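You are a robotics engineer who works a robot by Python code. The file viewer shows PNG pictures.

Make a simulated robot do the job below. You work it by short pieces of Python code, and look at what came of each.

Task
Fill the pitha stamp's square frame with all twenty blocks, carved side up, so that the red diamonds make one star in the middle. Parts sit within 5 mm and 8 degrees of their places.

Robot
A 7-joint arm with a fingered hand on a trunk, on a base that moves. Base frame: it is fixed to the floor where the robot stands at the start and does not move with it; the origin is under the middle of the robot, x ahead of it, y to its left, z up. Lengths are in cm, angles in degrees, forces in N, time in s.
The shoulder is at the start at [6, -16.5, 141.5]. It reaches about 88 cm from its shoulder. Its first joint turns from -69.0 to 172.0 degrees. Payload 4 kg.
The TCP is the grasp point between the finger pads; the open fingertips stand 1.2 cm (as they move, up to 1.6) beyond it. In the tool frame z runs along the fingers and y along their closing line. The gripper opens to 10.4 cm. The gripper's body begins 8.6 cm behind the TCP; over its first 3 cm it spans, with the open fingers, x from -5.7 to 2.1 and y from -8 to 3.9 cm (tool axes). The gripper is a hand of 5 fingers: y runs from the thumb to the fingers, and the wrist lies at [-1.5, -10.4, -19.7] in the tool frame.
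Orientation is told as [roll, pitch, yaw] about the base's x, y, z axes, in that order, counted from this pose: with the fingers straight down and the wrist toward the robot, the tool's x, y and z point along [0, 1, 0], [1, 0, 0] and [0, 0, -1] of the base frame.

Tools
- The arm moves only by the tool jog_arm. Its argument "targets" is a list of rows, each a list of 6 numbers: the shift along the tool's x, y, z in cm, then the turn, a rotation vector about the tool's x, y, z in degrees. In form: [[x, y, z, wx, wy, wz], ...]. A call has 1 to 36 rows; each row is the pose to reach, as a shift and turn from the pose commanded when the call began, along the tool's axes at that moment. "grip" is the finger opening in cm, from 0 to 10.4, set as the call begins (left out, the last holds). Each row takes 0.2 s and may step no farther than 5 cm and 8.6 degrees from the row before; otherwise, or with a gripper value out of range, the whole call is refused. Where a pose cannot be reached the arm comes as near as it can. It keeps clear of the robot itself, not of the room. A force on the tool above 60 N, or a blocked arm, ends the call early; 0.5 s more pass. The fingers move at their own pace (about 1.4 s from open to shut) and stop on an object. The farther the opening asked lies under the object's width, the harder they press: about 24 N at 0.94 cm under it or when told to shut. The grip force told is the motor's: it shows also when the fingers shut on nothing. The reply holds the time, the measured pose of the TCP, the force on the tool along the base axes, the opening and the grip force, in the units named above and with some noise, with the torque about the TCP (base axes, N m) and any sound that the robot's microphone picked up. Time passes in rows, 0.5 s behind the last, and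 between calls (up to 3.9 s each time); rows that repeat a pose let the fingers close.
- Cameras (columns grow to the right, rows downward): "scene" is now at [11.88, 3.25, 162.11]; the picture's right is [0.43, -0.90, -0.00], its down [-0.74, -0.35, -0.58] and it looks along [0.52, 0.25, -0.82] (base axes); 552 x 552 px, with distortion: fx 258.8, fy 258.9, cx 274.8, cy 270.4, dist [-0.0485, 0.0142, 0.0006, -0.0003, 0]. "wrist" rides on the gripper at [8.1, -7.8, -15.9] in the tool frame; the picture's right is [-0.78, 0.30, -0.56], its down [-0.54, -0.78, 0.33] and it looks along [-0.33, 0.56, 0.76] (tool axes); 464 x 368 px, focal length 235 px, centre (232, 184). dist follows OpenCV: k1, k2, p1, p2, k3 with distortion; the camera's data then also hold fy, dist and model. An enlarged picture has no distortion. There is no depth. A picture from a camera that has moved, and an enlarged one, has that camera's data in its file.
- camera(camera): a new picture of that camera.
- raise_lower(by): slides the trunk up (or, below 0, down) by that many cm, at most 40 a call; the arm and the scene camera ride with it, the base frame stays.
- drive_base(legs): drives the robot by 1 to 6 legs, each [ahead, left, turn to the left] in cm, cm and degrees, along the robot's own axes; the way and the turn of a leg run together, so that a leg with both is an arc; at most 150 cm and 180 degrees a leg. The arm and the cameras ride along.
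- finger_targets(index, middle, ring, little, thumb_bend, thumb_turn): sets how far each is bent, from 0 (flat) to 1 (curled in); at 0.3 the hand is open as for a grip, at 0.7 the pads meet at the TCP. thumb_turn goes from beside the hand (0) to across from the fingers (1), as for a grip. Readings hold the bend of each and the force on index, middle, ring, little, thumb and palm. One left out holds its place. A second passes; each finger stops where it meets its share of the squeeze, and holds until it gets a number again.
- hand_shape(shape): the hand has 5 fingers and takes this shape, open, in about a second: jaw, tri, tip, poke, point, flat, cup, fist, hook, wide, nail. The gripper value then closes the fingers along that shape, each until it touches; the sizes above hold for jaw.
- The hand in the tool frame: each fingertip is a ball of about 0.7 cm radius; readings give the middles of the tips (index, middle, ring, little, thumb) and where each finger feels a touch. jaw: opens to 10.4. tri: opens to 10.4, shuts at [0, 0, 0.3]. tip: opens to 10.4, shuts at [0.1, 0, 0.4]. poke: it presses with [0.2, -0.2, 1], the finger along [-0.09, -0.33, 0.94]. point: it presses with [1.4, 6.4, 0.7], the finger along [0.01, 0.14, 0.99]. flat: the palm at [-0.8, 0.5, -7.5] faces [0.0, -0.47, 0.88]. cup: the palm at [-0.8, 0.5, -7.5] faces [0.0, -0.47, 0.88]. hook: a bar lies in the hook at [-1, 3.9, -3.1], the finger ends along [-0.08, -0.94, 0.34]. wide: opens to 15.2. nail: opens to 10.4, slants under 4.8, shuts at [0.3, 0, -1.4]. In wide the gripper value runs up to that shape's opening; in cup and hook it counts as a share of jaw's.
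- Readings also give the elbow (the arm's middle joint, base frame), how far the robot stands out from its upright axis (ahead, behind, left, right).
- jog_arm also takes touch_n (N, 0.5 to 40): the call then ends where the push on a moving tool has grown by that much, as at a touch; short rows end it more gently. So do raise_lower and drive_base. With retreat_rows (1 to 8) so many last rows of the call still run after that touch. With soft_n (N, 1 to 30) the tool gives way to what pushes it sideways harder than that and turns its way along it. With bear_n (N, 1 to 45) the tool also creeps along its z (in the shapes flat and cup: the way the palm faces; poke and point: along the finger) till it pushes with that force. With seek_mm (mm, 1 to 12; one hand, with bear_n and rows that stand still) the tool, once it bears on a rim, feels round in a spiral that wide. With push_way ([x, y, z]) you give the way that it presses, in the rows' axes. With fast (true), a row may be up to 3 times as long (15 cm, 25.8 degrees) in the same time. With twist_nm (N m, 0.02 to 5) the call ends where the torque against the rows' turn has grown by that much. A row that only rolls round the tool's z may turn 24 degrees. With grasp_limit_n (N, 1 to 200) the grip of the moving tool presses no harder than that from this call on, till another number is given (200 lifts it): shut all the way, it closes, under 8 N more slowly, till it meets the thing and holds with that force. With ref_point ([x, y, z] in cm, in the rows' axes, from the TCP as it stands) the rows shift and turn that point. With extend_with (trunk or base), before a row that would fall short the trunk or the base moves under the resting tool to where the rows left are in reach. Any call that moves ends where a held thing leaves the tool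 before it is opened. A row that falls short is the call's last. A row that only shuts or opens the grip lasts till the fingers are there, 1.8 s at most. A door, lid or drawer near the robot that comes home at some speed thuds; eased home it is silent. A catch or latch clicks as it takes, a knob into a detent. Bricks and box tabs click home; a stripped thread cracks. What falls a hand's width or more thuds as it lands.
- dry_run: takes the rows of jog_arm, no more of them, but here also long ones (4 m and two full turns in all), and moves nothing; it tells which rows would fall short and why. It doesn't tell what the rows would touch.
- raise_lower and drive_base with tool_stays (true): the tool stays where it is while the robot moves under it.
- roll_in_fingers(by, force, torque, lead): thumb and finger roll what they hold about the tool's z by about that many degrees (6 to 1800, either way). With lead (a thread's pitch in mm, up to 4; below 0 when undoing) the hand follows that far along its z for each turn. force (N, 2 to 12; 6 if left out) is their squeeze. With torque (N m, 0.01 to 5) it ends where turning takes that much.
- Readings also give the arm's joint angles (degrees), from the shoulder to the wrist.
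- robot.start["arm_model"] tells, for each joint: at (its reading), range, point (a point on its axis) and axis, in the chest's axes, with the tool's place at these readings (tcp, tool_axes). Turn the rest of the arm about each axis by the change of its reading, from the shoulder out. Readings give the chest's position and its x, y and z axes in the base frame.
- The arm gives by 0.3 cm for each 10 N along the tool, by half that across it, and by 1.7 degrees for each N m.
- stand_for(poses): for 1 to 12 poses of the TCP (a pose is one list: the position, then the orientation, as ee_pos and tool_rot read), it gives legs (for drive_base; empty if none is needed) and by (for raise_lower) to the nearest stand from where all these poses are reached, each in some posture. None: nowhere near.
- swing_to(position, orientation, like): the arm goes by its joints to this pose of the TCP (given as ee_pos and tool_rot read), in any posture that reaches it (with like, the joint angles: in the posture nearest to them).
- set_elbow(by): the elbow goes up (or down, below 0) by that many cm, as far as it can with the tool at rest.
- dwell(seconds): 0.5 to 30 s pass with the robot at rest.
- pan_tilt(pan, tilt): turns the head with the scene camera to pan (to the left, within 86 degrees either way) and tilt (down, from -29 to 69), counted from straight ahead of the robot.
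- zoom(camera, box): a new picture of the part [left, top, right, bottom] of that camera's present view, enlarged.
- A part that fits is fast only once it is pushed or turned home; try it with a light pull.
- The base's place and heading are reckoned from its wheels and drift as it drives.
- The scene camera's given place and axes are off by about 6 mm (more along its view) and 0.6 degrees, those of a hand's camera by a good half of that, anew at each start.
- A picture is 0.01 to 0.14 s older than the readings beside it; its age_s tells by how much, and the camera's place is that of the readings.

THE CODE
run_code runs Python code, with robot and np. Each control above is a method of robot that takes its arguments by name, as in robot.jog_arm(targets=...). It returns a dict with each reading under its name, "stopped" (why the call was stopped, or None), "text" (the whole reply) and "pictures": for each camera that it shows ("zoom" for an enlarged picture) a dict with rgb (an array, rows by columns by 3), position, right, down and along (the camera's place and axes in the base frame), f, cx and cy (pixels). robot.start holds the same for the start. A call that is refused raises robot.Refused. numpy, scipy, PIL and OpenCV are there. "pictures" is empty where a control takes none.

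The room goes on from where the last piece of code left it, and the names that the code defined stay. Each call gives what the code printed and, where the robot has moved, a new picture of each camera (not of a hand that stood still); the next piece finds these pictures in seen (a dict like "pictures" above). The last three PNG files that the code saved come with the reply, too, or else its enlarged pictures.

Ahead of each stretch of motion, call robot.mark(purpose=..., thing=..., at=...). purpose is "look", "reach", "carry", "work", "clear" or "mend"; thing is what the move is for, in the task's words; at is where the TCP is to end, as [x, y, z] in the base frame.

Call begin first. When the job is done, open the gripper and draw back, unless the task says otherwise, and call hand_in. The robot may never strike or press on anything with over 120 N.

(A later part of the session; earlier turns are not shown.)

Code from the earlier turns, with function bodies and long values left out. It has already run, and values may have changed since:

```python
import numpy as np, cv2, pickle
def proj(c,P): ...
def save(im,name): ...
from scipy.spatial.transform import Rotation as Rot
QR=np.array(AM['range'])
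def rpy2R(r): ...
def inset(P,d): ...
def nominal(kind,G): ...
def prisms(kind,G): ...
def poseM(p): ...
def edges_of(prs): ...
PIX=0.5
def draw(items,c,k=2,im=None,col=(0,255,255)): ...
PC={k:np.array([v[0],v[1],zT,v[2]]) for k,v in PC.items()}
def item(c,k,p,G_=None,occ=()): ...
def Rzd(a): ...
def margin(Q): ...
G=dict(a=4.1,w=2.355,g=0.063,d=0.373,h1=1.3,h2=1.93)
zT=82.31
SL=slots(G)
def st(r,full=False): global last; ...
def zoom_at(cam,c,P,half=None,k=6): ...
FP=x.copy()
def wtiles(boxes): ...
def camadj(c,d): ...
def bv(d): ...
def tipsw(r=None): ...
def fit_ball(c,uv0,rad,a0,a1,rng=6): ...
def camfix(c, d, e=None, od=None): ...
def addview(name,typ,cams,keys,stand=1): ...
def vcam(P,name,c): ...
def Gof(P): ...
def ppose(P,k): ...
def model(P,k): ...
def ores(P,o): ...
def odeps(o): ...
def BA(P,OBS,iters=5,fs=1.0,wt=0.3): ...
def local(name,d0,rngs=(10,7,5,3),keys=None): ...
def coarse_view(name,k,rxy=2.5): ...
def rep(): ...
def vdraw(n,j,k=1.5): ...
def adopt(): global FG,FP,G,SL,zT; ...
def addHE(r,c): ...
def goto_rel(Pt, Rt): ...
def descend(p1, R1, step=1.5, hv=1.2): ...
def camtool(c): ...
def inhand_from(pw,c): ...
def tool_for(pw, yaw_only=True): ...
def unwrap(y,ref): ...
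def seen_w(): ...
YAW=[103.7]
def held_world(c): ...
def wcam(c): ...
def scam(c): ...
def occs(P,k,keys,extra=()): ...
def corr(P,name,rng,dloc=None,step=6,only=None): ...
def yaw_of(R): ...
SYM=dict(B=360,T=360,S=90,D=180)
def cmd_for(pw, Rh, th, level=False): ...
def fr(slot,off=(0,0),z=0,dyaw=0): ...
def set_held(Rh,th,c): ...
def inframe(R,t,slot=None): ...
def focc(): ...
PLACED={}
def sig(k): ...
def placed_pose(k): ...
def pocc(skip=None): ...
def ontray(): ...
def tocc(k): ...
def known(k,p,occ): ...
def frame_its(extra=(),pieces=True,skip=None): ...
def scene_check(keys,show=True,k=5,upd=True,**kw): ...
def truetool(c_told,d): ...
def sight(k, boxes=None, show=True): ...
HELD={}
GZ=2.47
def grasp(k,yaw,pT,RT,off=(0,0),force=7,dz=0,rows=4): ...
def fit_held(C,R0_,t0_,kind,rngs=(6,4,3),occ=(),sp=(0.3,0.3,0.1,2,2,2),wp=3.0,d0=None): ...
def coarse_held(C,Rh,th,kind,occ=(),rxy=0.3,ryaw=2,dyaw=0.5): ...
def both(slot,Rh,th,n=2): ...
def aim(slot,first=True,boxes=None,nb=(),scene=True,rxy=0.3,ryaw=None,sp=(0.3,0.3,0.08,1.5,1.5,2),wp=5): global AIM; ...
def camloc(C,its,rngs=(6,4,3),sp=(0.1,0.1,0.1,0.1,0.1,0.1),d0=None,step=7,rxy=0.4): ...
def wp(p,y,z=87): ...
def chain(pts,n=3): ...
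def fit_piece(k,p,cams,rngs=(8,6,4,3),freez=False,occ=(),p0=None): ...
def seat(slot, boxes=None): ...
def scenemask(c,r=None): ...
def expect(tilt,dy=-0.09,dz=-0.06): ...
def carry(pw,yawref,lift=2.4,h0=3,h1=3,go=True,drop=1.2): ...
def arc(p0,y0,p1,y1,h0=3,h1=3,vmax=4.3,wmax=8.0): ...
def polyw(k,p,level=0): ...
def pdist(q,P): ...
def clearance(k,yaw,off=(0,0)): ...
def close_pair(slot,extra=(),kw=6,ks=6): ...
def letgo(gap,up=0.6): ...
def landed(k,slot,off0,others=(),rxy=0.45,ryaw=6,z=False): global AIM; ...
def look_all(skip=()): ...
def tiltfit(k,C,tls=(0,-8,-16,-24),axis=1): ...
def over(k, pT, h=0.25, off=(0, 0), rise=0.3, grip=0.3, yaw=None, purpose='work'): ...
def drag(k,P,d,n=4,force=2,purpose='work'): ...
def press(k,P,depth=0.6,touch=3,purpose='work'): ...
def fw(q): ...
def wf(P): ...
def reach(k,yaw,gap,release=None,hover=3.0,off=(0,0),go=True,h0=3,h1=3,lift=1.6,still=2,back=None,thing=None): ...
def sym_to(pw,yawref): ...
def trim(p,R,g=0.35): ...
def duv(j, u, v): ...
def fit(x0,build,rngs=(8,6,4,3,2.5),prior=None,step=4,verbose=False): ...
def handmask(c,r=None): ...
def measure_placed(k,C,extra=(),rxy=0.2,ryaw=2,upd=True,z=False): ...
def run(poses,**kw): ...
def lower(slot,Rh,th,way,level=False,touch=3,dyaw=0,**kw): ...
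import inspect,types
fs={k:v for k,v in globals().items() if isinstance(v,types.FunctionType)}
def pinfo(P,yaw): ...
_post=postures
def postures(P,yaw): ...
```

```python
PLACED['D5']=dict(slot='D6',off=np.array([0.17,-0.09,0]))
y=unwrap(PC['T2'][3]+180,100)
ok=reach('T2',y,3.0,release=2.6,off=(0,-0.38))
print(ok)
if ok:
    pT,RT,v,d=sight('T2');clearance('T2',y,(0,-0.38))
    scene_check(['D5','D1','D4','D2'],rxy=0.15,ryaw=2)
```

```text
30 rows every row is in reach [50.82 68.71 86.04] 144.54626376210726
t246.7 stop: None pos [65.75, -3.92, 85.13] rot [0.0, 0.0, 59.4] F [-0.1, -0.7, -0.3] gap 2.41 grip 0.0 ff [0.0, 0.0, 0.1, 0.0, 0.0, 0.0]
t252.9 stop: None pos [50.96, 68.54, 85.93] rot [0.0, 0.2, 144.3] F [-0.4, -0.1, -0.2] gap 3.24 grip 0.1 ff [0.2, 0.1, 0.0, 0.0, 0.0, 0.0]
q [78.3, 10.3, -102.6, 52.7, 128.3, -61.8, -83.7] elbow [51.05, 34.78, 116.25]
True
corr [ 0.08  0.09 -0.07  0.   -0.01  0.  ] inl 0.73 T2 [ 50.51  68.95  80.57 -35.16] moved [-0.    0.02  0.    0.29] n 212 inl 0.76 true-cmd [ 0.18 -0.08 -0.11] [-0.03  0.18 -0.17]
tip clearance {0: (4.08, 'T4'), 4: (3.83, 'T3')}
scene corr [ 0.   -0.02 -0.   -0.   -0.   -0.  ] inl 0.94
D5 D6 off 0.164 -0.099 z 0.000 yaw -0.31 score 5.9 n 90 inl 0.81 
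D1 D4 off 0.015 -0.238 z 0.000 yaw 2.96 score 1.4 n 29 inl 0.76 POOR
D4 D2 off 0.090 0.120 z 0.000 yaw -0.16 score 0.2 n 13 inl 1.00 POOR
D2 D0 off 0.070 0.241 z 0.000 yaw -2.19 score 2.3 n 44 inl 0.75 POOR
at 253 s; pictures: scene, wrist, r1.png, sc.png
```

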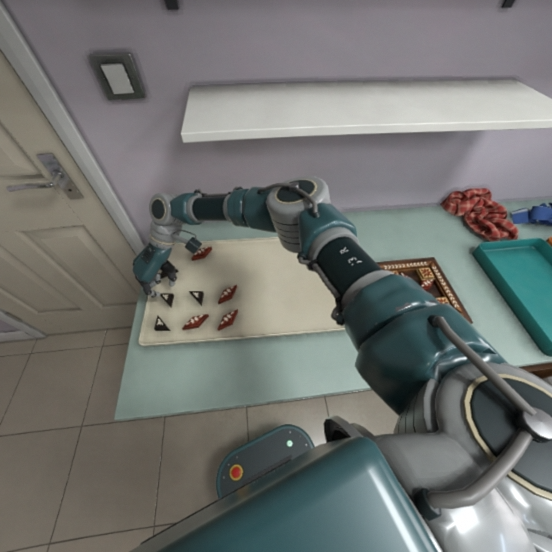

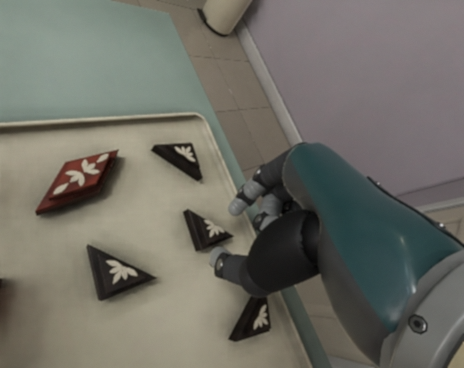

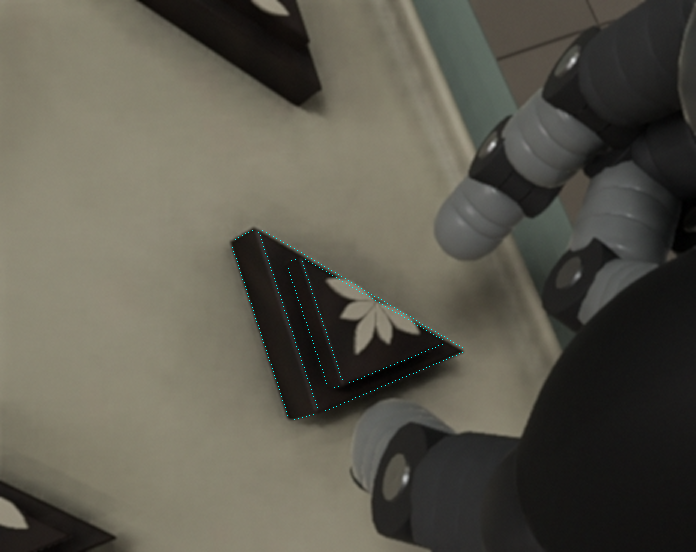

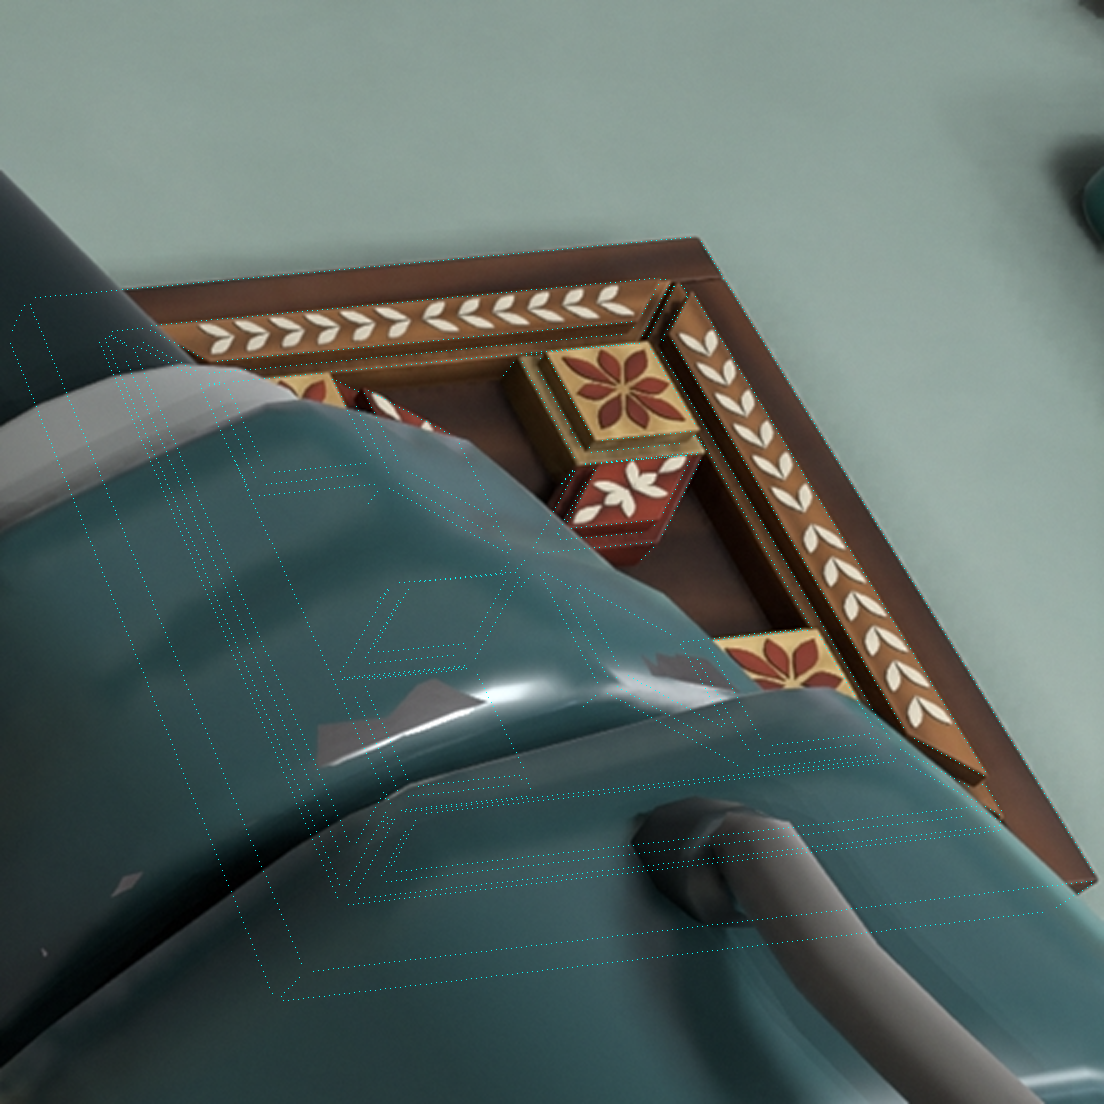

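```python
print(PIX)
def rect(c,R,t,z,ext=(-1.2,2.2,-3.1,3.1),res=0.02):
    xs=np.arange(ext[0],ext[1],res);ys=np.arange(ext[2],ext[3],res);X,Y=np.meshgrid(xs,ys,indexing='ij')
    P=np.c_[X.ravel(),Y.ravel(),np.full(X.size,z)]@R.T+t;uv=proj(c,P)-PIX
    return cv2.remap(c['rgb'],uv[:,0].reshape(X.shape).astype(np.float32),uv[:,1].reshape(X.shape).astype(np.float32),cv2.INTER_CUBIC)
W=seen_w();Wc=camadj(wcam(W),d);ims=[];MOT={}
for k in ['T2','T3','T1']:
    z=zoom_at('wrist',Wc,PC[k][:3]+[0,0,1],k=4.5);c=camadj(wcam(handmask(z)),d)
    x,i=fit_piece(k,PC[k],[c],rngs=(6,4,3),occ=tocc(k));print(k,x-PC[k],i['inl'])
    im=rect(c,*poseM(x),G['h2']);MOT[k]=im;ims.append(np.clip(255*(im/255.)**0.55,0,255).astype(np.uint8))
save(cv2.resize(np.vstack(ims),None,fx=2.5,fy=2.5),'r1.png')
```

```text
0.5
T2 [ 0.01 -0.03  0.   -0.14] 0.5856697819314641
T3 [ 0.   -0.01  0.    0.09] 0.6160714285714286
T1 [-0.02 -0.01  0.   -0.08] 0.6943521594684385
at 253 s; pictures: r1.png
```

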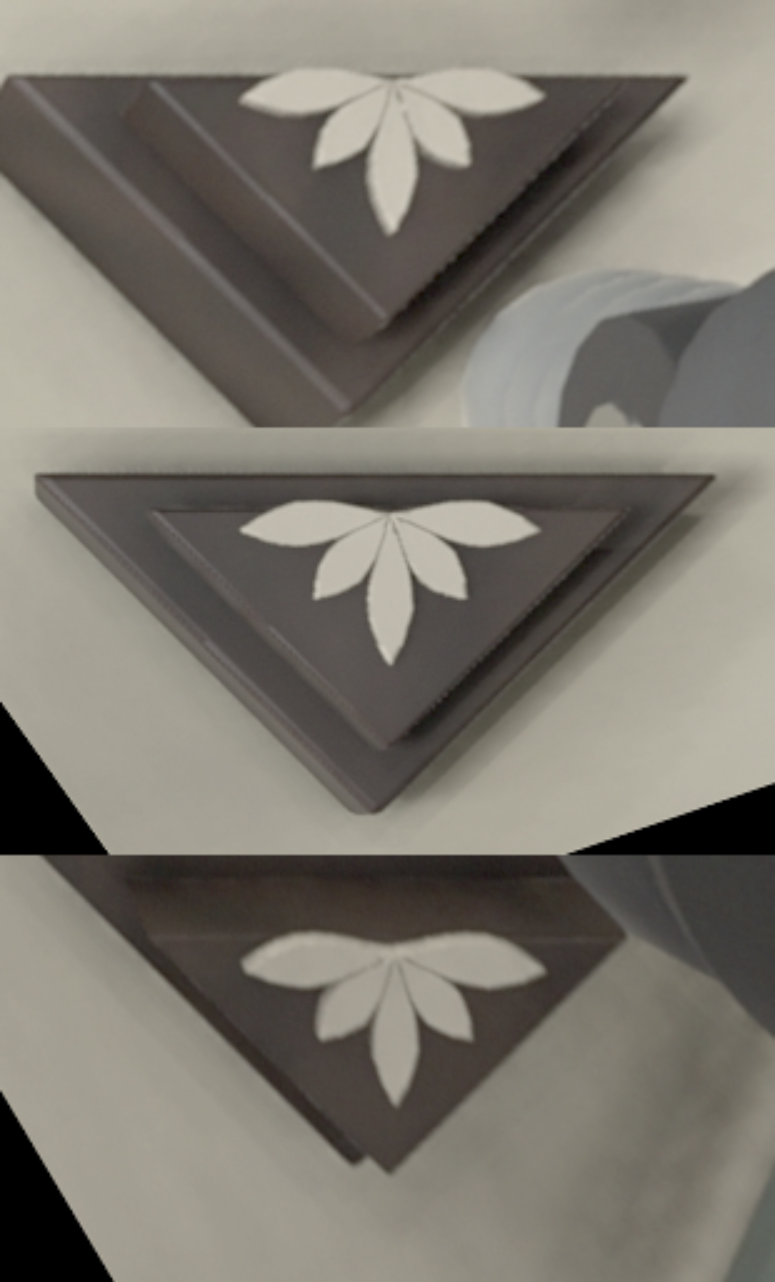

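```python
im=MOT['T3'].astype(float).mean(2);ext=(-1.2,2.2,-3.1,3.1);res=0.02
bw=(cv2.GaussianBlur(im,(0,0),1.2)>0.5*(im[int(1.35/res),155]+im[int(2.2/res),155])).astype(np.uint8)
n,lab=cv2.connectedComponents(bw);m=(lab==lab[int(1.35/res),155]).astype(np.uint8)
for l in range(1,n):
    ij=np.argwhere(lab==l)
    if 20<len(ij)<6000 and abs(ij[:,1].mean()-155)<60 and 25<ij[:,0].mean()<100: m|=(lab==l)
m=cv2.morphologyEx(m,cv2.MORPH_CLOSE,np.ones((3,3),np.uint8))
ij=np.argwhere(m);print(len(ij),ij.mean(0)*res+[ext[0],ext[2]],ij.min(0)*res+[ext[0],ext[2]],ij.max(0)*res+[ext[0],ext[2]])
big=cv2.resize(m*255,None,fx=4,fy=4,interpolation=cv2.INTER_LINEAR);big=(cv2.GaussianBlur(big,(0,0),3)>127).astype(np.uint8)
cs,_=cv2.findContours(big,cv2.RETR_EXTERNAL,cv2.CHAIN_APPROX_NONE);cn=max(cs,key=len)
pl=cv2.approxPolyDP(cn,4.0,True)[:,0,::-1].astype(float);pl=((pl+0.5)/4-0.5)*res+[ext[0],ext[2]]
pl[:,1]-=ij[:,1].mean()*res+ext[2]
print(len(pl),pl.round(2).tolist())
MPL=pl;MZ=[0.05]
if '_edges_of' not in globals(): _edges_of=edges_of
def edges_of(prs):
    E=_edges_of(prs)
    if len(prs)==2 and len(prs[0][0])==3:
        z=G['h2']+MZ[0];M=np.array([(np.r_[MPL[i],z],np.r_[MPL[(i+1)%len(MPL)],z]) for i in range(len(MPL)) if np.linalg.norm(MPL[i]-MPL[(i+1)%len(MPL)])>0.12])
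        E=np.concatenate([E,M,M])
    return E
ims=[]
for k in ['T2','T3','T1']:
    z=zoom_at('wrist',Wc,PC[k][:3]+[0,0,1],k=4.5);c=camadj(wcam(handmask(z)),d)
    for mz in (0.0,0.03,0.09,0.06):
        MZ[0]=mz;x,i=fit_piece(k,PC[k],[c],rngs=(6,4,3),occ=tocc(k));print(k,mz,(x-PC[k]).round(3),i)
    ims.append(draw([item(c,k,x,occ=tocc(k))],c,k=1.5))
save(np.hstack(ims),'r1.png')
```

```text
2984 [-0.22  0.01] [-0.6  -1.16] [0.66 1.16]
34 [[-0.4, -1.17], [-0.35, -1.14], [-0.27, -0.88], [-0.27, -0.64], [-0.31, -0.47], [-0.27, -0.46], [-0.07, -0.58], [0.13, -0.6], [0.15, -0.52], [0.11, -0.4], [-0.03, -0.17], [0.37, -0.16], [0.66, -0.01], [0.64, 0.03], [0.47, 0.12], [0.27, 0.18], [-0.03, 0.17], [-0.03, 0.21], [0.11, 0.38], [0.15, 0.52], [0.14, 0.59], [0.01, 0.6], [-0.27, 0.46], [-0.31, 0.47], [-0.27, 0.62], [-0.27, 0.88], [-0.38, 1.15], [-0.48, 1.07], [-0.61, 0.78], [-0.61, 0.44], [-0.51, -0.02], [-0.61, -0.42], [-0.61, -0.78], [-0.48, -1.07]]
T2 0.0 [-0.   -0.02  0.   -0.12] {'n': 381, 'med': 0.9075022310924041, 'inl': 0.5249343832020997}
T2 0.03 [-0.   -0.02  0.   -0.14] {'n': 381, 'med': 0.8353759067291763, 'inl': 0.5459317585301837}
T2 0.09 [ 0.01 -0.03  0.   -0.19] {'n': 378, 'med': 0.7480775309367338, 'inl': 0.6375661375661376}
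T2 0.06 [ 0.   -0.03  0.   -0.14] {'n': 379, 'med': 0.7200785192092708, 'inl': 0.6200527704485488}
T3 0.0 [ 0.   -0.01  0.    0.09] {'n': 559, 'med': 0.46507075931415215, 'inl': 0.6601073345259392}
T3 0.03 [ 0.   -0.01  0.    0.1 ] {'n': 559, 'med': 0.4555577753307856, 'inl': 0.6547406082289803}
T3 0.09 [ 0.   -0.01  0.    0.06] {'n': 559, 'med': 0.5260362400837504, 'inl': 0.669051878354204}
T3 0.06 [ 0.   -0.01  0.    0.08] {'n': 559, 'med': 0.4603607226091889, 'inl': 0.6440071556350626}
T1 0.0 [-0.02 -0.01  0.   -0.14] {'n': 343, 'med': 0.6520700779219833, 'inl': 0.7055393586005831}
T1 0.03 [-0.03 -0.01  0.   -0.07] {'n': 345, 'med': 0.46588386772362456, 'inl': 0.7043478260869566}
T1 0.09 [-0.03 -0.01  0.   -0.01] {'n': 358, 'med': 0.7866714576534928, 'inl': 0.6368715083798883}
T1 0.06 [-0.03 -0.01  0.    0.  ] {'n': 353, 'med': 0.617865299148141, 'inl': 0.7138810198300283}
at 253 s; pictures: none, as the robot has not moved
```

```python
MZ[0]=0.05
y=unwrap(PC['T2'][3]+180,100);trim(pT,RT)
ok=grasp('T2',y,pT,RT,off=(-0.03,-0.35),force=6)
def ingrip(k,d0=None):
    W=seen_w();addHE(last,W);v=wtiles([[172,180,288,272]])+wtiles([[0,0,300,238],[0,130,300,368]]);Rh,th=held_world(W);ho=[(prisms(k[0],G),Rh,th)]
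    oth=[j for j in ontray() if j!=k and np.linalg.norm(PC[j][:2]-PC[k][:2])<22]
    C=[wcam(c) for c in v]
    if oth: CC,d,i=camloc(C,[known(j,PC[j],ho) for j in oth],rngs=(7,4,3))
    else: CC,d,i=C,np.zeros(6),dict(inl=0)
    Wt=camadj(W,d);Rh,th=held_world(Wt)
    Rh1,th1,s=coarse_held(CC[:1],Rh,th,k[0],(),rxy=0.3,ryaw=8,dyaw=1)
    (R2,t2),dd,i2=fit_held(CC[:1],Rh1,th1,k[0],rngs=(6,4,3,2.5),sp=(0.3,0.3,0.08,4,4,3),wp=4)
    p,R=camtool(Wt);print('corr',d.round(2),'%.2f'%i['inl'],'piece',t2.round(2),'vs tray',(t2-PC[k][:3]).round(2),'dyaw %.1f'%unwrap(yaw_of(R2)-PC[k][3],0),'tilt',np.degrees((R.T@R2)[:2,2]).round(1),'in tool',(R.T@(t2-p)).round(2),i2)
    set_held(R2,t2,Wt);HELD['adj']=True
    im=draw([(CC[0],prisms(k[0],G),R2,t2,())],CC[0],k=2);save(im,'r1.png')
ingrip('T2')
```

```text
t254.2 stop: None pos [50.72, 68.67, 82.96] rot [0.0, 0.0, 144.9] F [-0.1, 0.5, 0.0] gap 3.24 grip 0.0 ff [0.0, 0.1, 0.1, 0.0, 0.0, 0.0]
t256.3 stop: None pos [50.87, 68.85, 83.11] rot [0.0, 0.1, 144.9] F [0.4, 0.4, -0.3] gap 1.66 grip 6.4 ff [5.0, 0.1, 0.0, 0.0, 4.9, 0.0]
tips [-0.09, 1.43, 0.37] [-0.82, -0.34, -5.76] [-0.02, -1.56, 0.32] touch [[-0.04, 0.86, 0.48], None, None, None, [-0.01, -1.12, 0.33]]
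corr [ 0.07 -0.07 -0.07  0.   -0.01  0.02] 0.76 piece [50.54 68.91 80.52] vs tray [ 0.03 -0.04 -0.05] dyaw 0.0 tilt [-1.   0.9] in tool [0.06 0.29 2.48] {'n': 308, 'med': 0.4210955313288938, 'inl': 0.7467532467532467}
at 256 s; pictures: scene, wrist, r1.png
```

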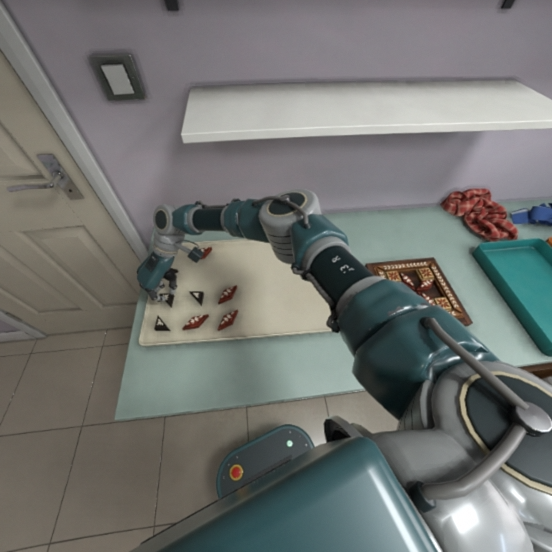

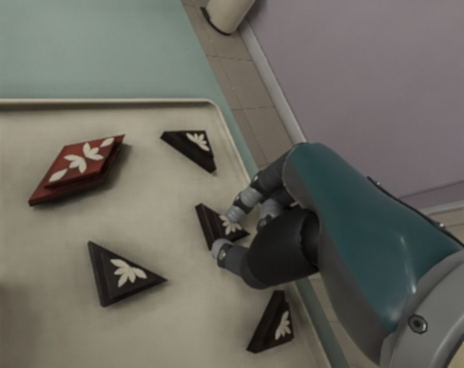

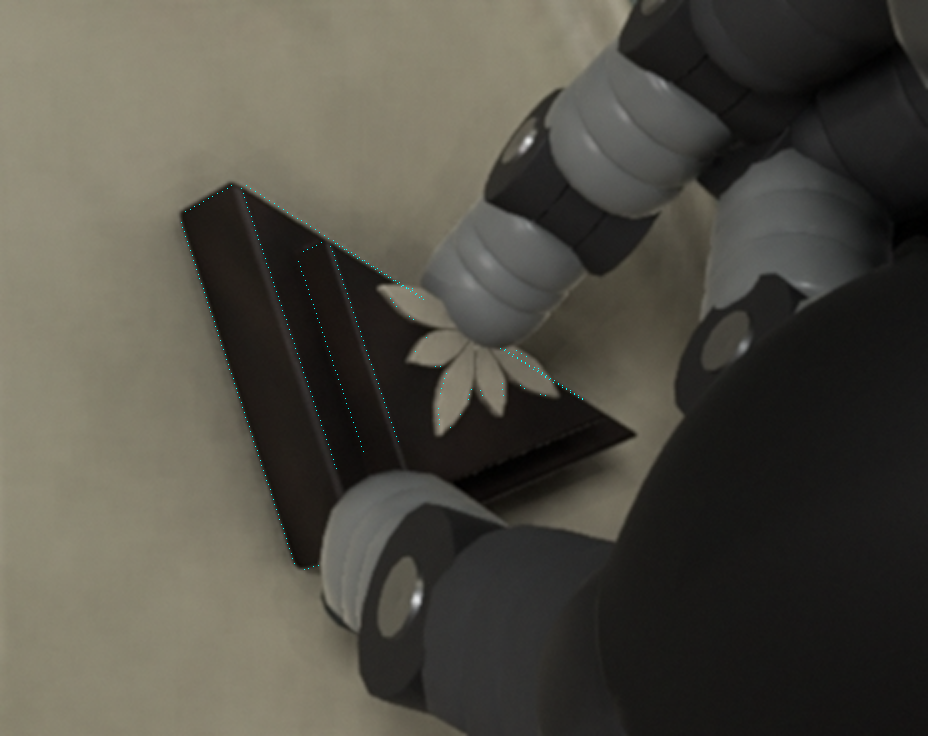

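```python
def flat_held(k=0.0):
    R=HELD['R'];top=HELD['t']+R@np.array([0,0,G['h2']]);Rl=rpy2R([0,0,0]);Rw=Rl@R;Rf=Rl.T@Rzd(yaw_of(Rw))
    rv=Rot.from_matrix(Rf.T@R).as_rotvec();HELD['R']=Rf@Rot.from_rotvec(k*rv).as_matrix();HELD['t']=top-HELD['R']@np.array([0,0,G['h2']])
flat_held(0.3)
ok=carry(fr('Tl',(-0.03,-0.02),2.3),105)
if ok: Rh,th=aim('Tl',nb=['D4','D2','S3','S4','B4'],rxy=0.3,ryaw=8,sp=(0.3,0.3,0.08,4,4,3))
```

```text
30 rows every row is in reach [61.35  5.1  86.01] [ -0.3   -0.28 105.07]
t262.6 stop: None pos [61.41, 5.08, 85.75] rot [-0.2, -0.3, 105.2] F [0.3, 0.0, -0.5] gap 1.66 grip 6.5 ff [4.7, 0.0, 0.0, 0.1, 4.7, 0.1]
q [78.0, 94.8, -111.9, 78.6, 140.5, -64.8, -112.4] elbow [38.82, -9.14, 122.75] touch [[0.0, 0.87, 0.38], None, None, None, [0.04, -1.13, 0.3]]
corr [-0.13  0.05 -0.06  0.01  0.   -0.09] inl 0.79 0.75 true-cmd [ 0.12  0.03 -0.21] [ 0.03 -0.09  0.22]
held T2 off 0.042 -0.095 z 2.131 yaw 0.49 tilt 0.1 0.4 score 6.2 n 407 inl 0.78 shift in hand [ 0.04 -0.07 -0.04] dyaw 0.3
D4 D2 off -0.195 0.059 z 0.000 yaw -0.48 score 6.3 n 779 inl 0.77 
D2 D0 off 0.072 0.193 z 0.000 yaw 0.06 score 5.9 n 247 inl 0.82 
S3 not seen
S4 Snl off -0.133 0.073 z 0.000 yaw -0.02 score 7.4 n 638 inl 0.82 
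B4 Bl off 0.110 0.051 z 0.000 yaw 0.20 score 7.4 n 629 inl 0.85
at 263 s; pictures: scene, wrist, r1.png
```

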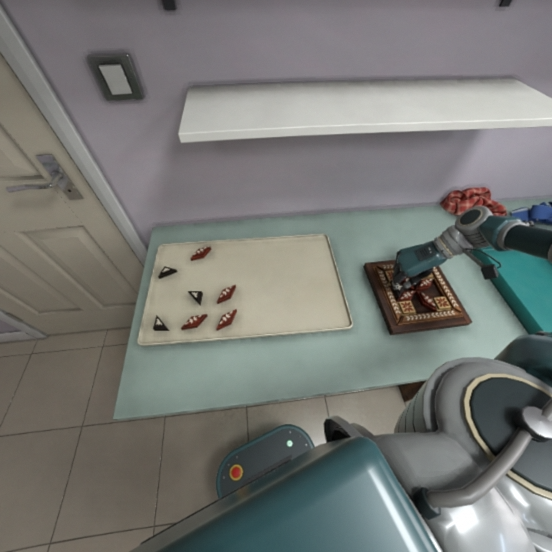

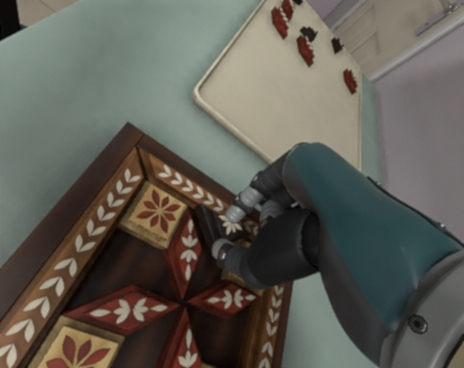

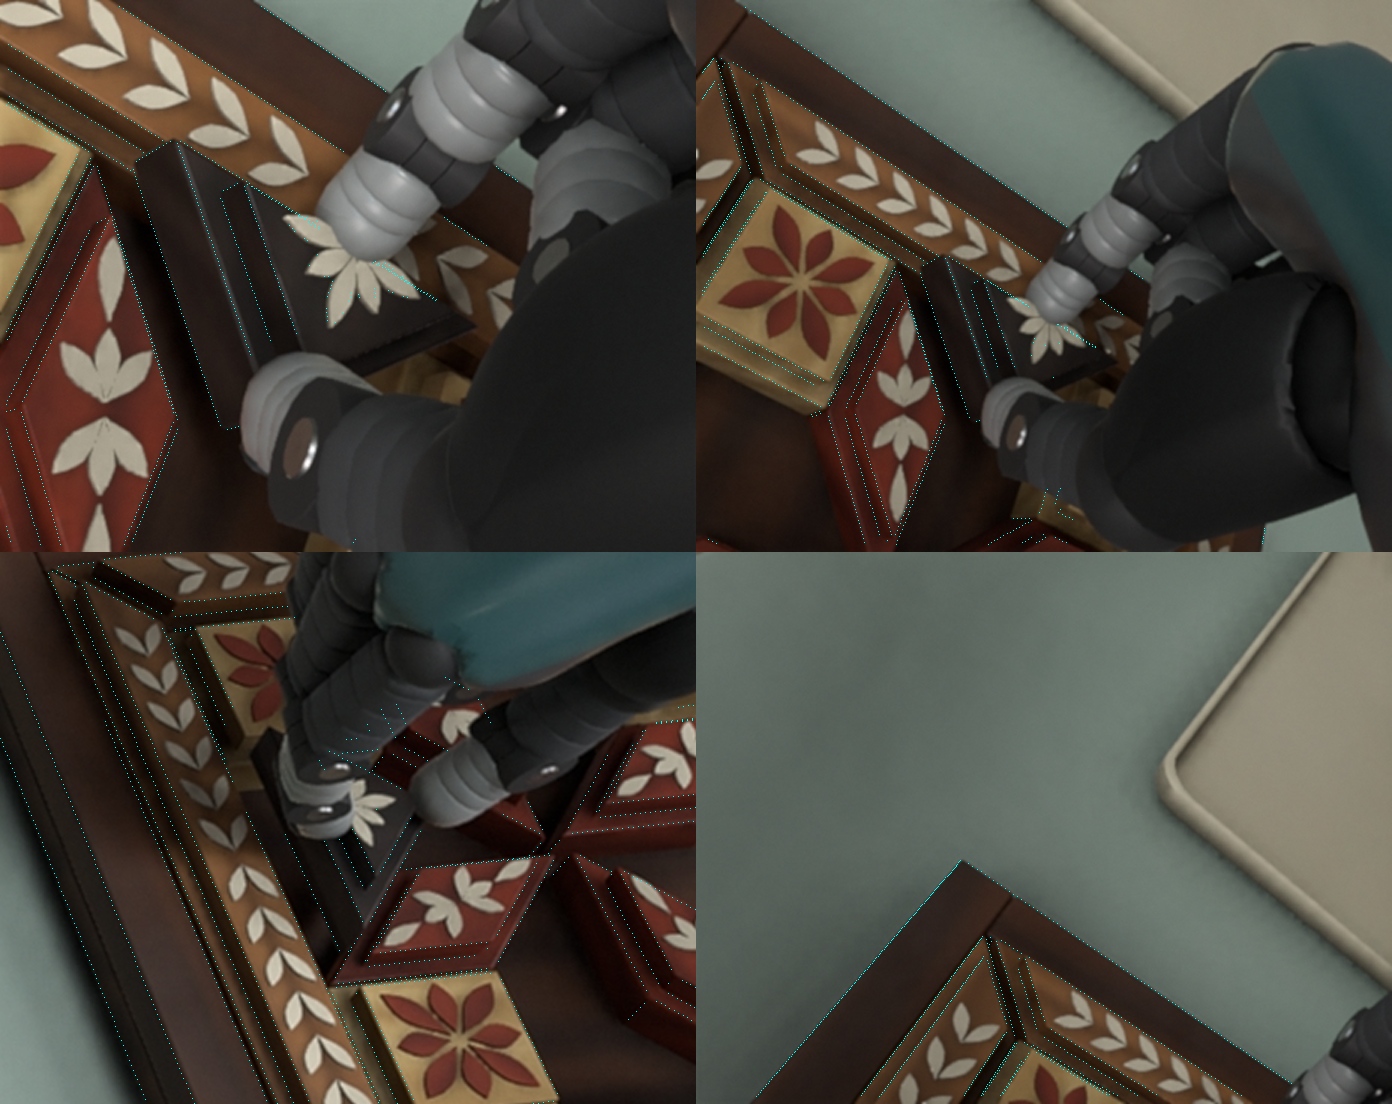

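```python
GE=0.035
def fpoly(slot,off):
    P=inset(nominal(slot[0],G),GE);a=np.radians(SL[slot][2]+(off[2] if len(off)>2 else 0));R=np.array([[np.cos(a),-np.sin(a)],[np.sin(a),np.cos(a)]])
    return P@R.T+SL[slot][:2]+np.array(off[:2])
def sep(A,B):
    best=-9
    for P,Q in ((A,B),(B,A)):
        c=P.mean(0)
        for i in range(len(P)):
            e=P[(i+1)%len(P)]-P[i];n=np.array([e[1],-e[0]])/np.linalg.norm(e)
            if n@(P[i]-c)<0: n=-n
            best=max(best,((Q-P[i])@n).min())
    return best
def gaps(slot,off,skip=None,lim=0.45):
    A=fpoly(slot,off);o={e['slot']:round(float(sep(A,fpoly(e['slot'],e['off']))),3) for k,e in PLACED.items() if k!=skip}
    return {k:v for k,v in o.items() if v<lim}
def heldoff(slot,Rh,th):
    Rf,tf=poseM(FP);q=Rf.T@(th-tf);m=SYM[slot[0]];return np.r_[q[:2]-SL[slot][:2],(yaw_of(Rh)-FP[3]-SL[slot][2]+m/2)%m-m/2]
for o in [(-0.03,-0.02),(-0.1,0.03),(-0.19,0.08)]: print(o,gaps('Tl',o))
way=[((-0.02,-0.04),1.9),((-0.03,-0.02),1.6),((-0.03,-0.02),1.25),((-0.09,0.03),1.08),((-0.17,0.07),1.0)]
r=lower('Tl',Rh,th,way,touch=3)
Rh,th=aim('Tl',first=False,nb=['D4','S4','B4'],rxy=0.15,ryaw=3,sp=(0.2,0.2,0.05,3,3,3));print(gaps('Tl',heldoff('Tl',Rh,th)))
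```

```text
(-0.03, -0.02) {'Bl': 0.13, 'Sfl': 0.247, 'Snl': 0.222, 'D2': 0.103}
(-0.1, 0.03) {'Bl': 0.08, 'Sfl': 0.317, 'Snl': 0.152, 'D2': 0.088}
(-0.19, 0.08) {'Bl': 0.03, 'Sfl': 0.407, 'Snl': 0.062, 'D2': 0.059}
t264.5 stop: None pos [61.28, 5.12, 84.75] rot [-0.1, -0.4, 104.7] F [0.2, -0.4, 0.1] gap 1.66 grip 6.0 ff [4.6, 0.1, 0.0, 0.0, 4.8, 0.0]
corr [-0.07  0.17 -0.14  0.04 -0.04  0.03] inl 0.82 0.77 true-cmd [ 0.15 -0.03 -0.2 ] [ 0.12 -0.09  0.11]
held T2 off -0.133 0.021 z 1.027 yaw 0.05 tilt -0.5 0.4 score 6.4 n 334 inl 0.73 shift in hand [-0.02  0.02 -0.01] dyaw 0.2
D4 D2 off -0.198 0.081 z 0.000 yaw -0.70 score 6.5 n 883 inl 0.76 
S4 Snl off -0.135 0.081 z 0.000 yaw -0.06 score 7.4 n 736 inl 0.88 
B4 Bl off 0.107 0.041 z 0.000 yaw 0.08 score 7.4 n 703 inl 0.84 
{'Bl': 0.088, 'Sfl': 0.351, 'Snl': 0.118, 'D2': 0.03}
at 265 s; pictures: scene, wrist, r1.png
```

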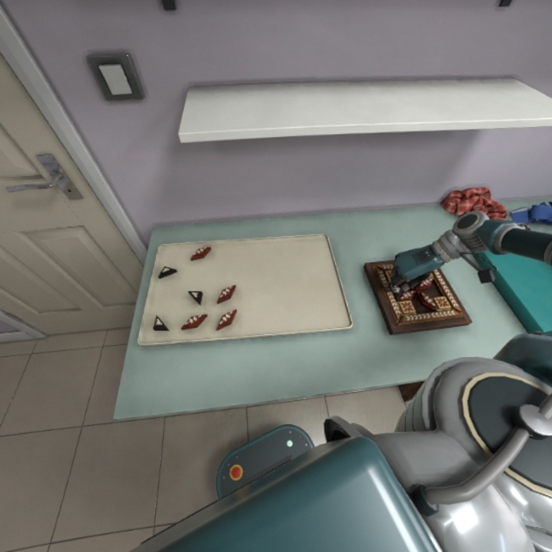

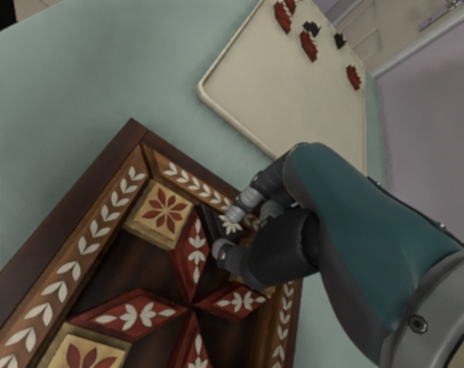

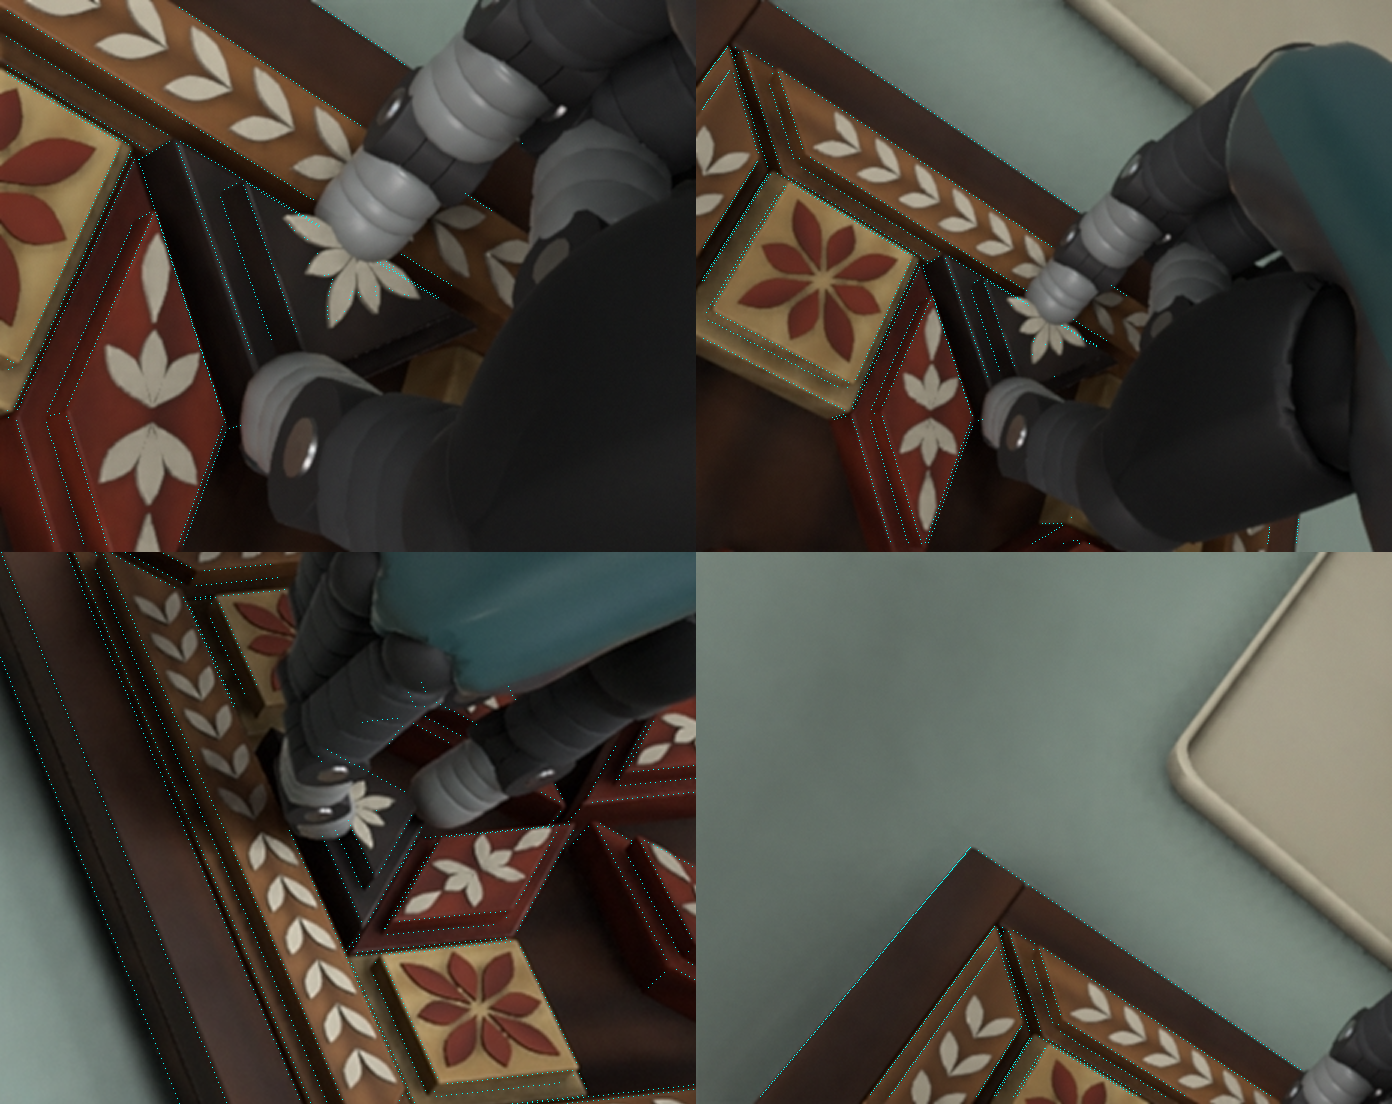

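```python
r=lower('Tl',Rh,th,[((-0.18,0.09),1.0)],touch=3)
r=letgo(2.5,up=0.5)
pT,RT=landed('T2','Tl',(-0.18,0.09),others=['D4','S4','B4'],z=True)
print(gaps('Tl',PLACED['T2']['off'],skip='T2'))
```

```text
t264.9 stop: None pos [61.32, 5.17, 84.73] rot [-0.2, -0.3, 104.6] F [0.2, -1.3, -0.9] gap 1.66 grip 5.9 ff [4.5, 0.1, 0.0, 0.0, 5.5, 0.0]
t266.8 stop: None pos [61.25, 5.17, 85.23] rot [-0.1, -0.3, 104.7] F [0.9, 0.4, 0.6] gap 2.4 grip 0.1 ff [0.0, 0.0, 0.0, 0.0, 0.1, 0.1]
T2 Tl off -0.104 -0.011 z 0.013 yaw 0.95 score 6.5 n 391 inl 0.67 
D4 D2 off -0.195 0.069 z 0.000 yaw -0.59 score 6.6 n 1012 inl 0.76 
S4 Snl off -0.133 0.090 z 0.000 yaw -0.02 score 7.3 n 868 inl 0.88 
B4 Bl off 0.108 0.041 z 0.000 yaw 0.02 score 7.2 n 1312 inl 0.87 
true-cmd [ 0.08 -0.   -0.13] inl 0.82 0.76
{'Bl': 0.075, 'Sfl': 0.338, 'Snl': 0.133, 'D2': -0.002}
at 267 s; pictures: scene, wrist, r1.png
```

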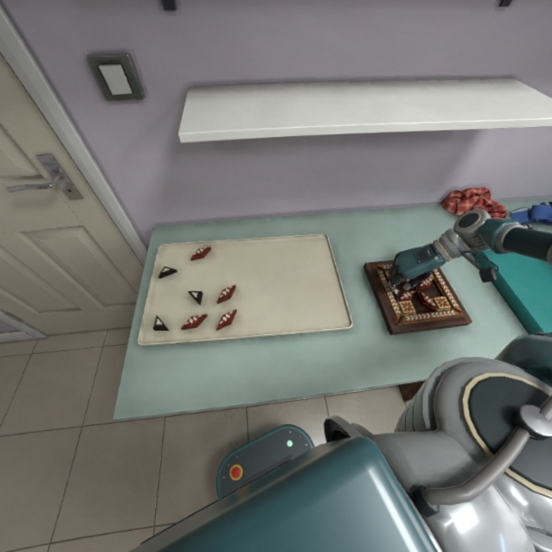

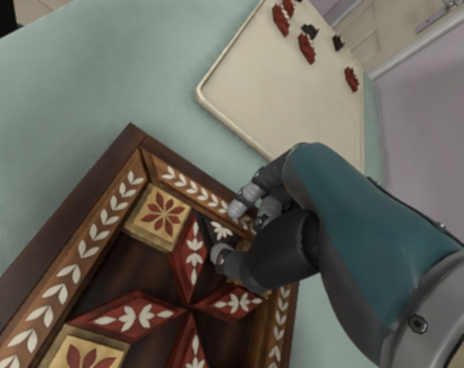

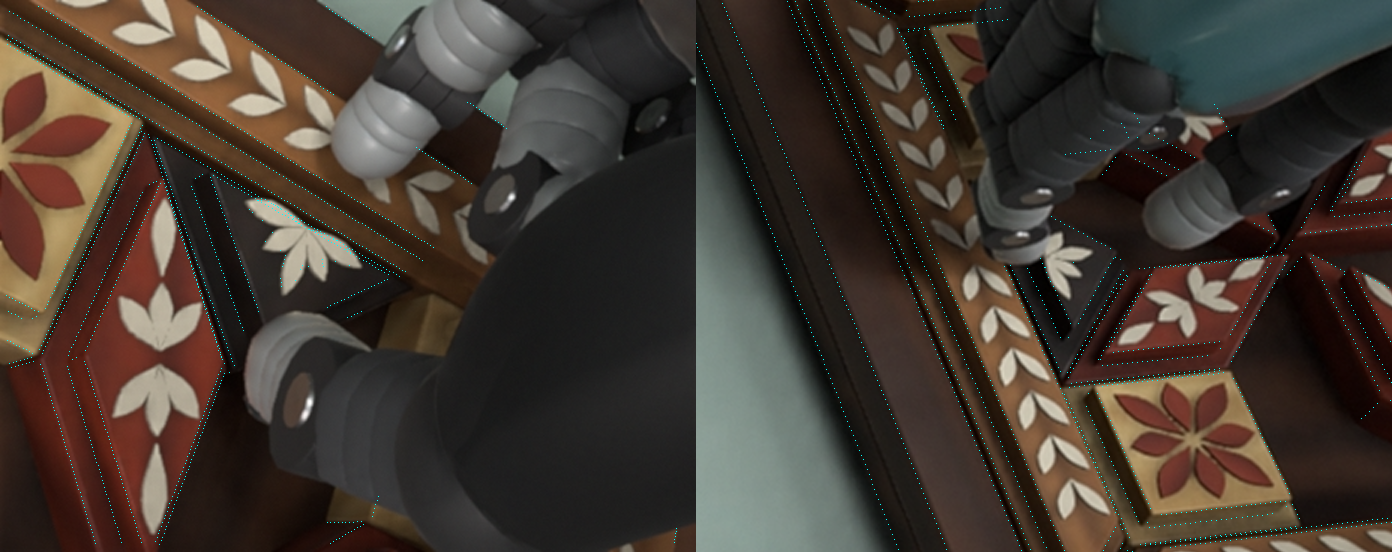

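```python
y=unwrap(PC['T3'][3]+180,100)
ok=reach('T3',y,3.0,off=(-0.03,-0.35),still=0,lift=1.2,thing='triangle block')
if ok:
    pT,RT,v,d=sight('T3');clearance('T3',y,(0,-0.35))
```

```text
22 rows every row is in reach [52.76 60.59 86.04] 143.105793450768
t267.7 stop: None pos [61.14, 5.14, 86.24] rot [-0.1, -0.3, 104.7] F [0.3, 0.0, 0.1] gap 2.4 grip 0.1 ff [0.0, 0.1, 0.1, 0.0, 0.1, 0.1]
t272.4 stop: None pos [52.88, 60.59, 86.1] rot [0.0, -0.3, 143.0] F [0.2, -0.1, -0.8] gap 2.84 grip 0.0 ff [0.0, 0.0, 0.1, 0.0, 0.0, 0.0]
q [80.0, 24.9, -104.9, 69.1, 128.0, -57.9, -82.8] elbow [54.04, 26.64, 117.65]
corr [-0.01  0.07 -0.06 -0.01  0.01 -0.01] inl 0.75 T3 [ 52.47  60.81  80.57 -36.74] moved [0.01 0.03 0.   0.15] n 220 inl 0.72 true-cmd [ 0.07  0.06 -0.01] [ 0.17 -0.19 -0.03]
tip clearance {0: (5.32, 'D8'), 4: (5.23, 'D6')}
at 272 s; pictures: scene, wrist, r1.png
```

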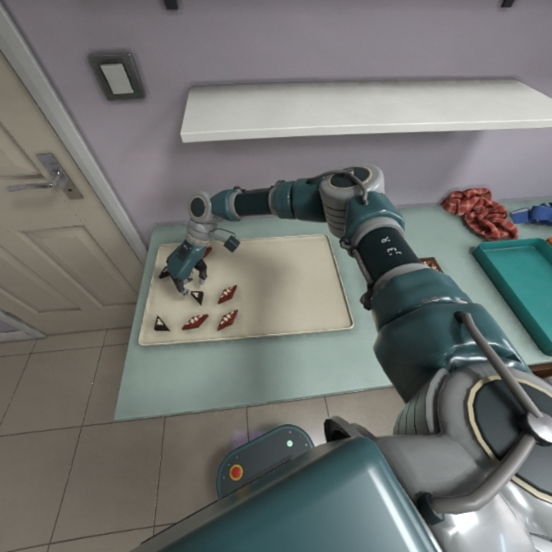

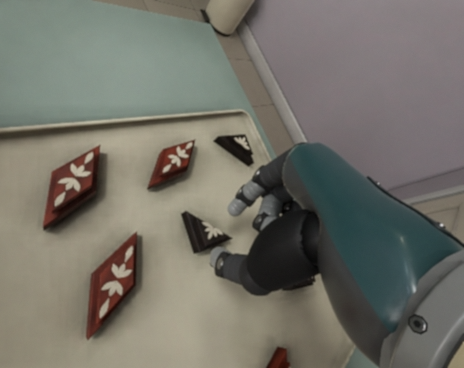

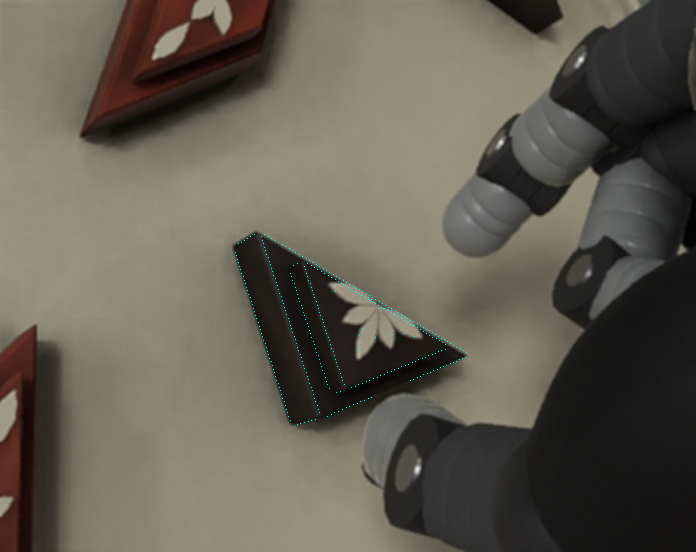

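```python
def tos(slot,o,s):
    a=np.radians(SL[slot][2]-180);e=np.array([np.cos(a),np.sin(a)]);n=np.array([-e[1],e[0]]);return tuple(o*e+s*n)
y=unwrap(PC['T3'][3]+180,100);trim(pT,RT)
ok=grasp('T3',y,pT,RT,off=(-0.02,-0.35),force=6)
ingrip('T3')
for o in [(-0.02,0.03),(0.03,0.1),(0.08,0.18)]: print(o,gaps('Tf',tos('Tf',*o)))
tl=np.degrees(np.abs(HELD['R'][:2,2]).max())
if ok and tl<4 and last['finger_gap']>1.3:
    flat_held(0.3)
    ok=carry(fr('Tf',tos('Tf',-0.02,0.03),2.3),15)
    if ok: Rh,th=aim('Tf',nb=['D2','S3','S1','B2','T2'],rxy=0.3,ryaw=8,sp=(0.3,0.3,0.08,4,4,3))
```

```text
t273.4 stop: None pos [52.76, 60.54, 83.08] rot [0.0, -0.2, 143.2] F [0.0, -0.6, 0.3] gap 2.84 grip 0.0 ff [0.0, 0.0, 0.0, 0.0, 0.1, 0.0]
t276.1 stop: None pos [52.74, 60.5, 83.08] rot [0.0, -0.2, 143.2] F [1.2, 0.9, 1.5] gap 1.52 grip 5.8 ff [6.8, 0.0, 0.0, 0.0, 6.1, 0.0]
tips [-0.02, 1.25, 0.42] [-0.74, -0.24, -5.91] [0.0, -1.68, 0.29] touch [[0.02, 0.92, 0.49], None, None, None, [0.05, -1.06, 0.44]]
corr [-0.01  0.15  0.01 -0.    0.   -0.01] 0.78 piece [52.53 60.7  80.57] vs tray [ 0.06 -0.1  -0.  ] dyaw -0.5 tilt [0.8 0.9] in tool [0.03 0.23 2.47] {'n': 302, 'med': 0.45052280980869674, 'inl': 0.7086092715231788}
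(-0.02, 0.03) {'Bf': 0.13, 'Sfr': 0.226, 'Sfl': 0.187, 'D0': 0.12}
(0.03, 0.1) {'Bf': 0.08, 'Sfr': 0.296, 'Sfl': 0.117, 'D0': 0.105}
(0.08, 0.18) {'Bf': 0.03, 'Sfr': 0.375, 'Sfl': 0.037, 'D0': 0.084}
29 rows every row is in reach [68.58  0.97 86.  ] [ 0.25 -0.26 15.69]
t282.9 stop: None pos [68.73, 1.0, 85.97] rot [0.3, -0.3, 15.9] F [-0.2, -0.3, -1.0] gap 1.46 grip 5.9 ff [6.3, 0.0, 0.0, 0.0, 6.2, 0.1]
q [86.9, 105.2, -119.5, 94.6, 76.6, -20.6, 16.2] elbow [33.21, -11.73, 123.24] touch [[0.21, 0.9, 0.47], None, None, None, [0.0, -1.2, 0.34]]
corr [-0.12  0.08  0.06 -0.    0.02 -0.01] inl 0.78 0.79 true-cmd [ 0.07 -0.05 -0.12] [ 0.23 -0.03  0.19]
held T3 off 0.043 0.001 z 2.193 yaw -0.70 tilt 0.6 -1.2 score 4.9 n 421 inl 0.83 shift in hand [ 0.03  0.01 -0.01] dyaw -0.9
D2 D0 off 0.066 0.183 z 0.000 yaw -0.22 score 6.4 n 783 inl 0.76 
S3 Sfl off 0.074 0.109 z 0.000 yaw 0.07 score 7.5 n 644 inl 0.86 
S1 Sfr off 0.053 -0.088 z 0.000 yaw -0.38 score 6.3 n 55 inl 0.93 POOR
B2 Bf off 0.048 0.027 z 0.000 yaw 0.08 score 6.8 n 641 inl 0.87 
T2 Tl off -0.083 -0.015 z 0.000 yaw 0.46 score 6.6 n 250 inl 0.76
at 283 s; pictures: scene, wrist, r1.png
```

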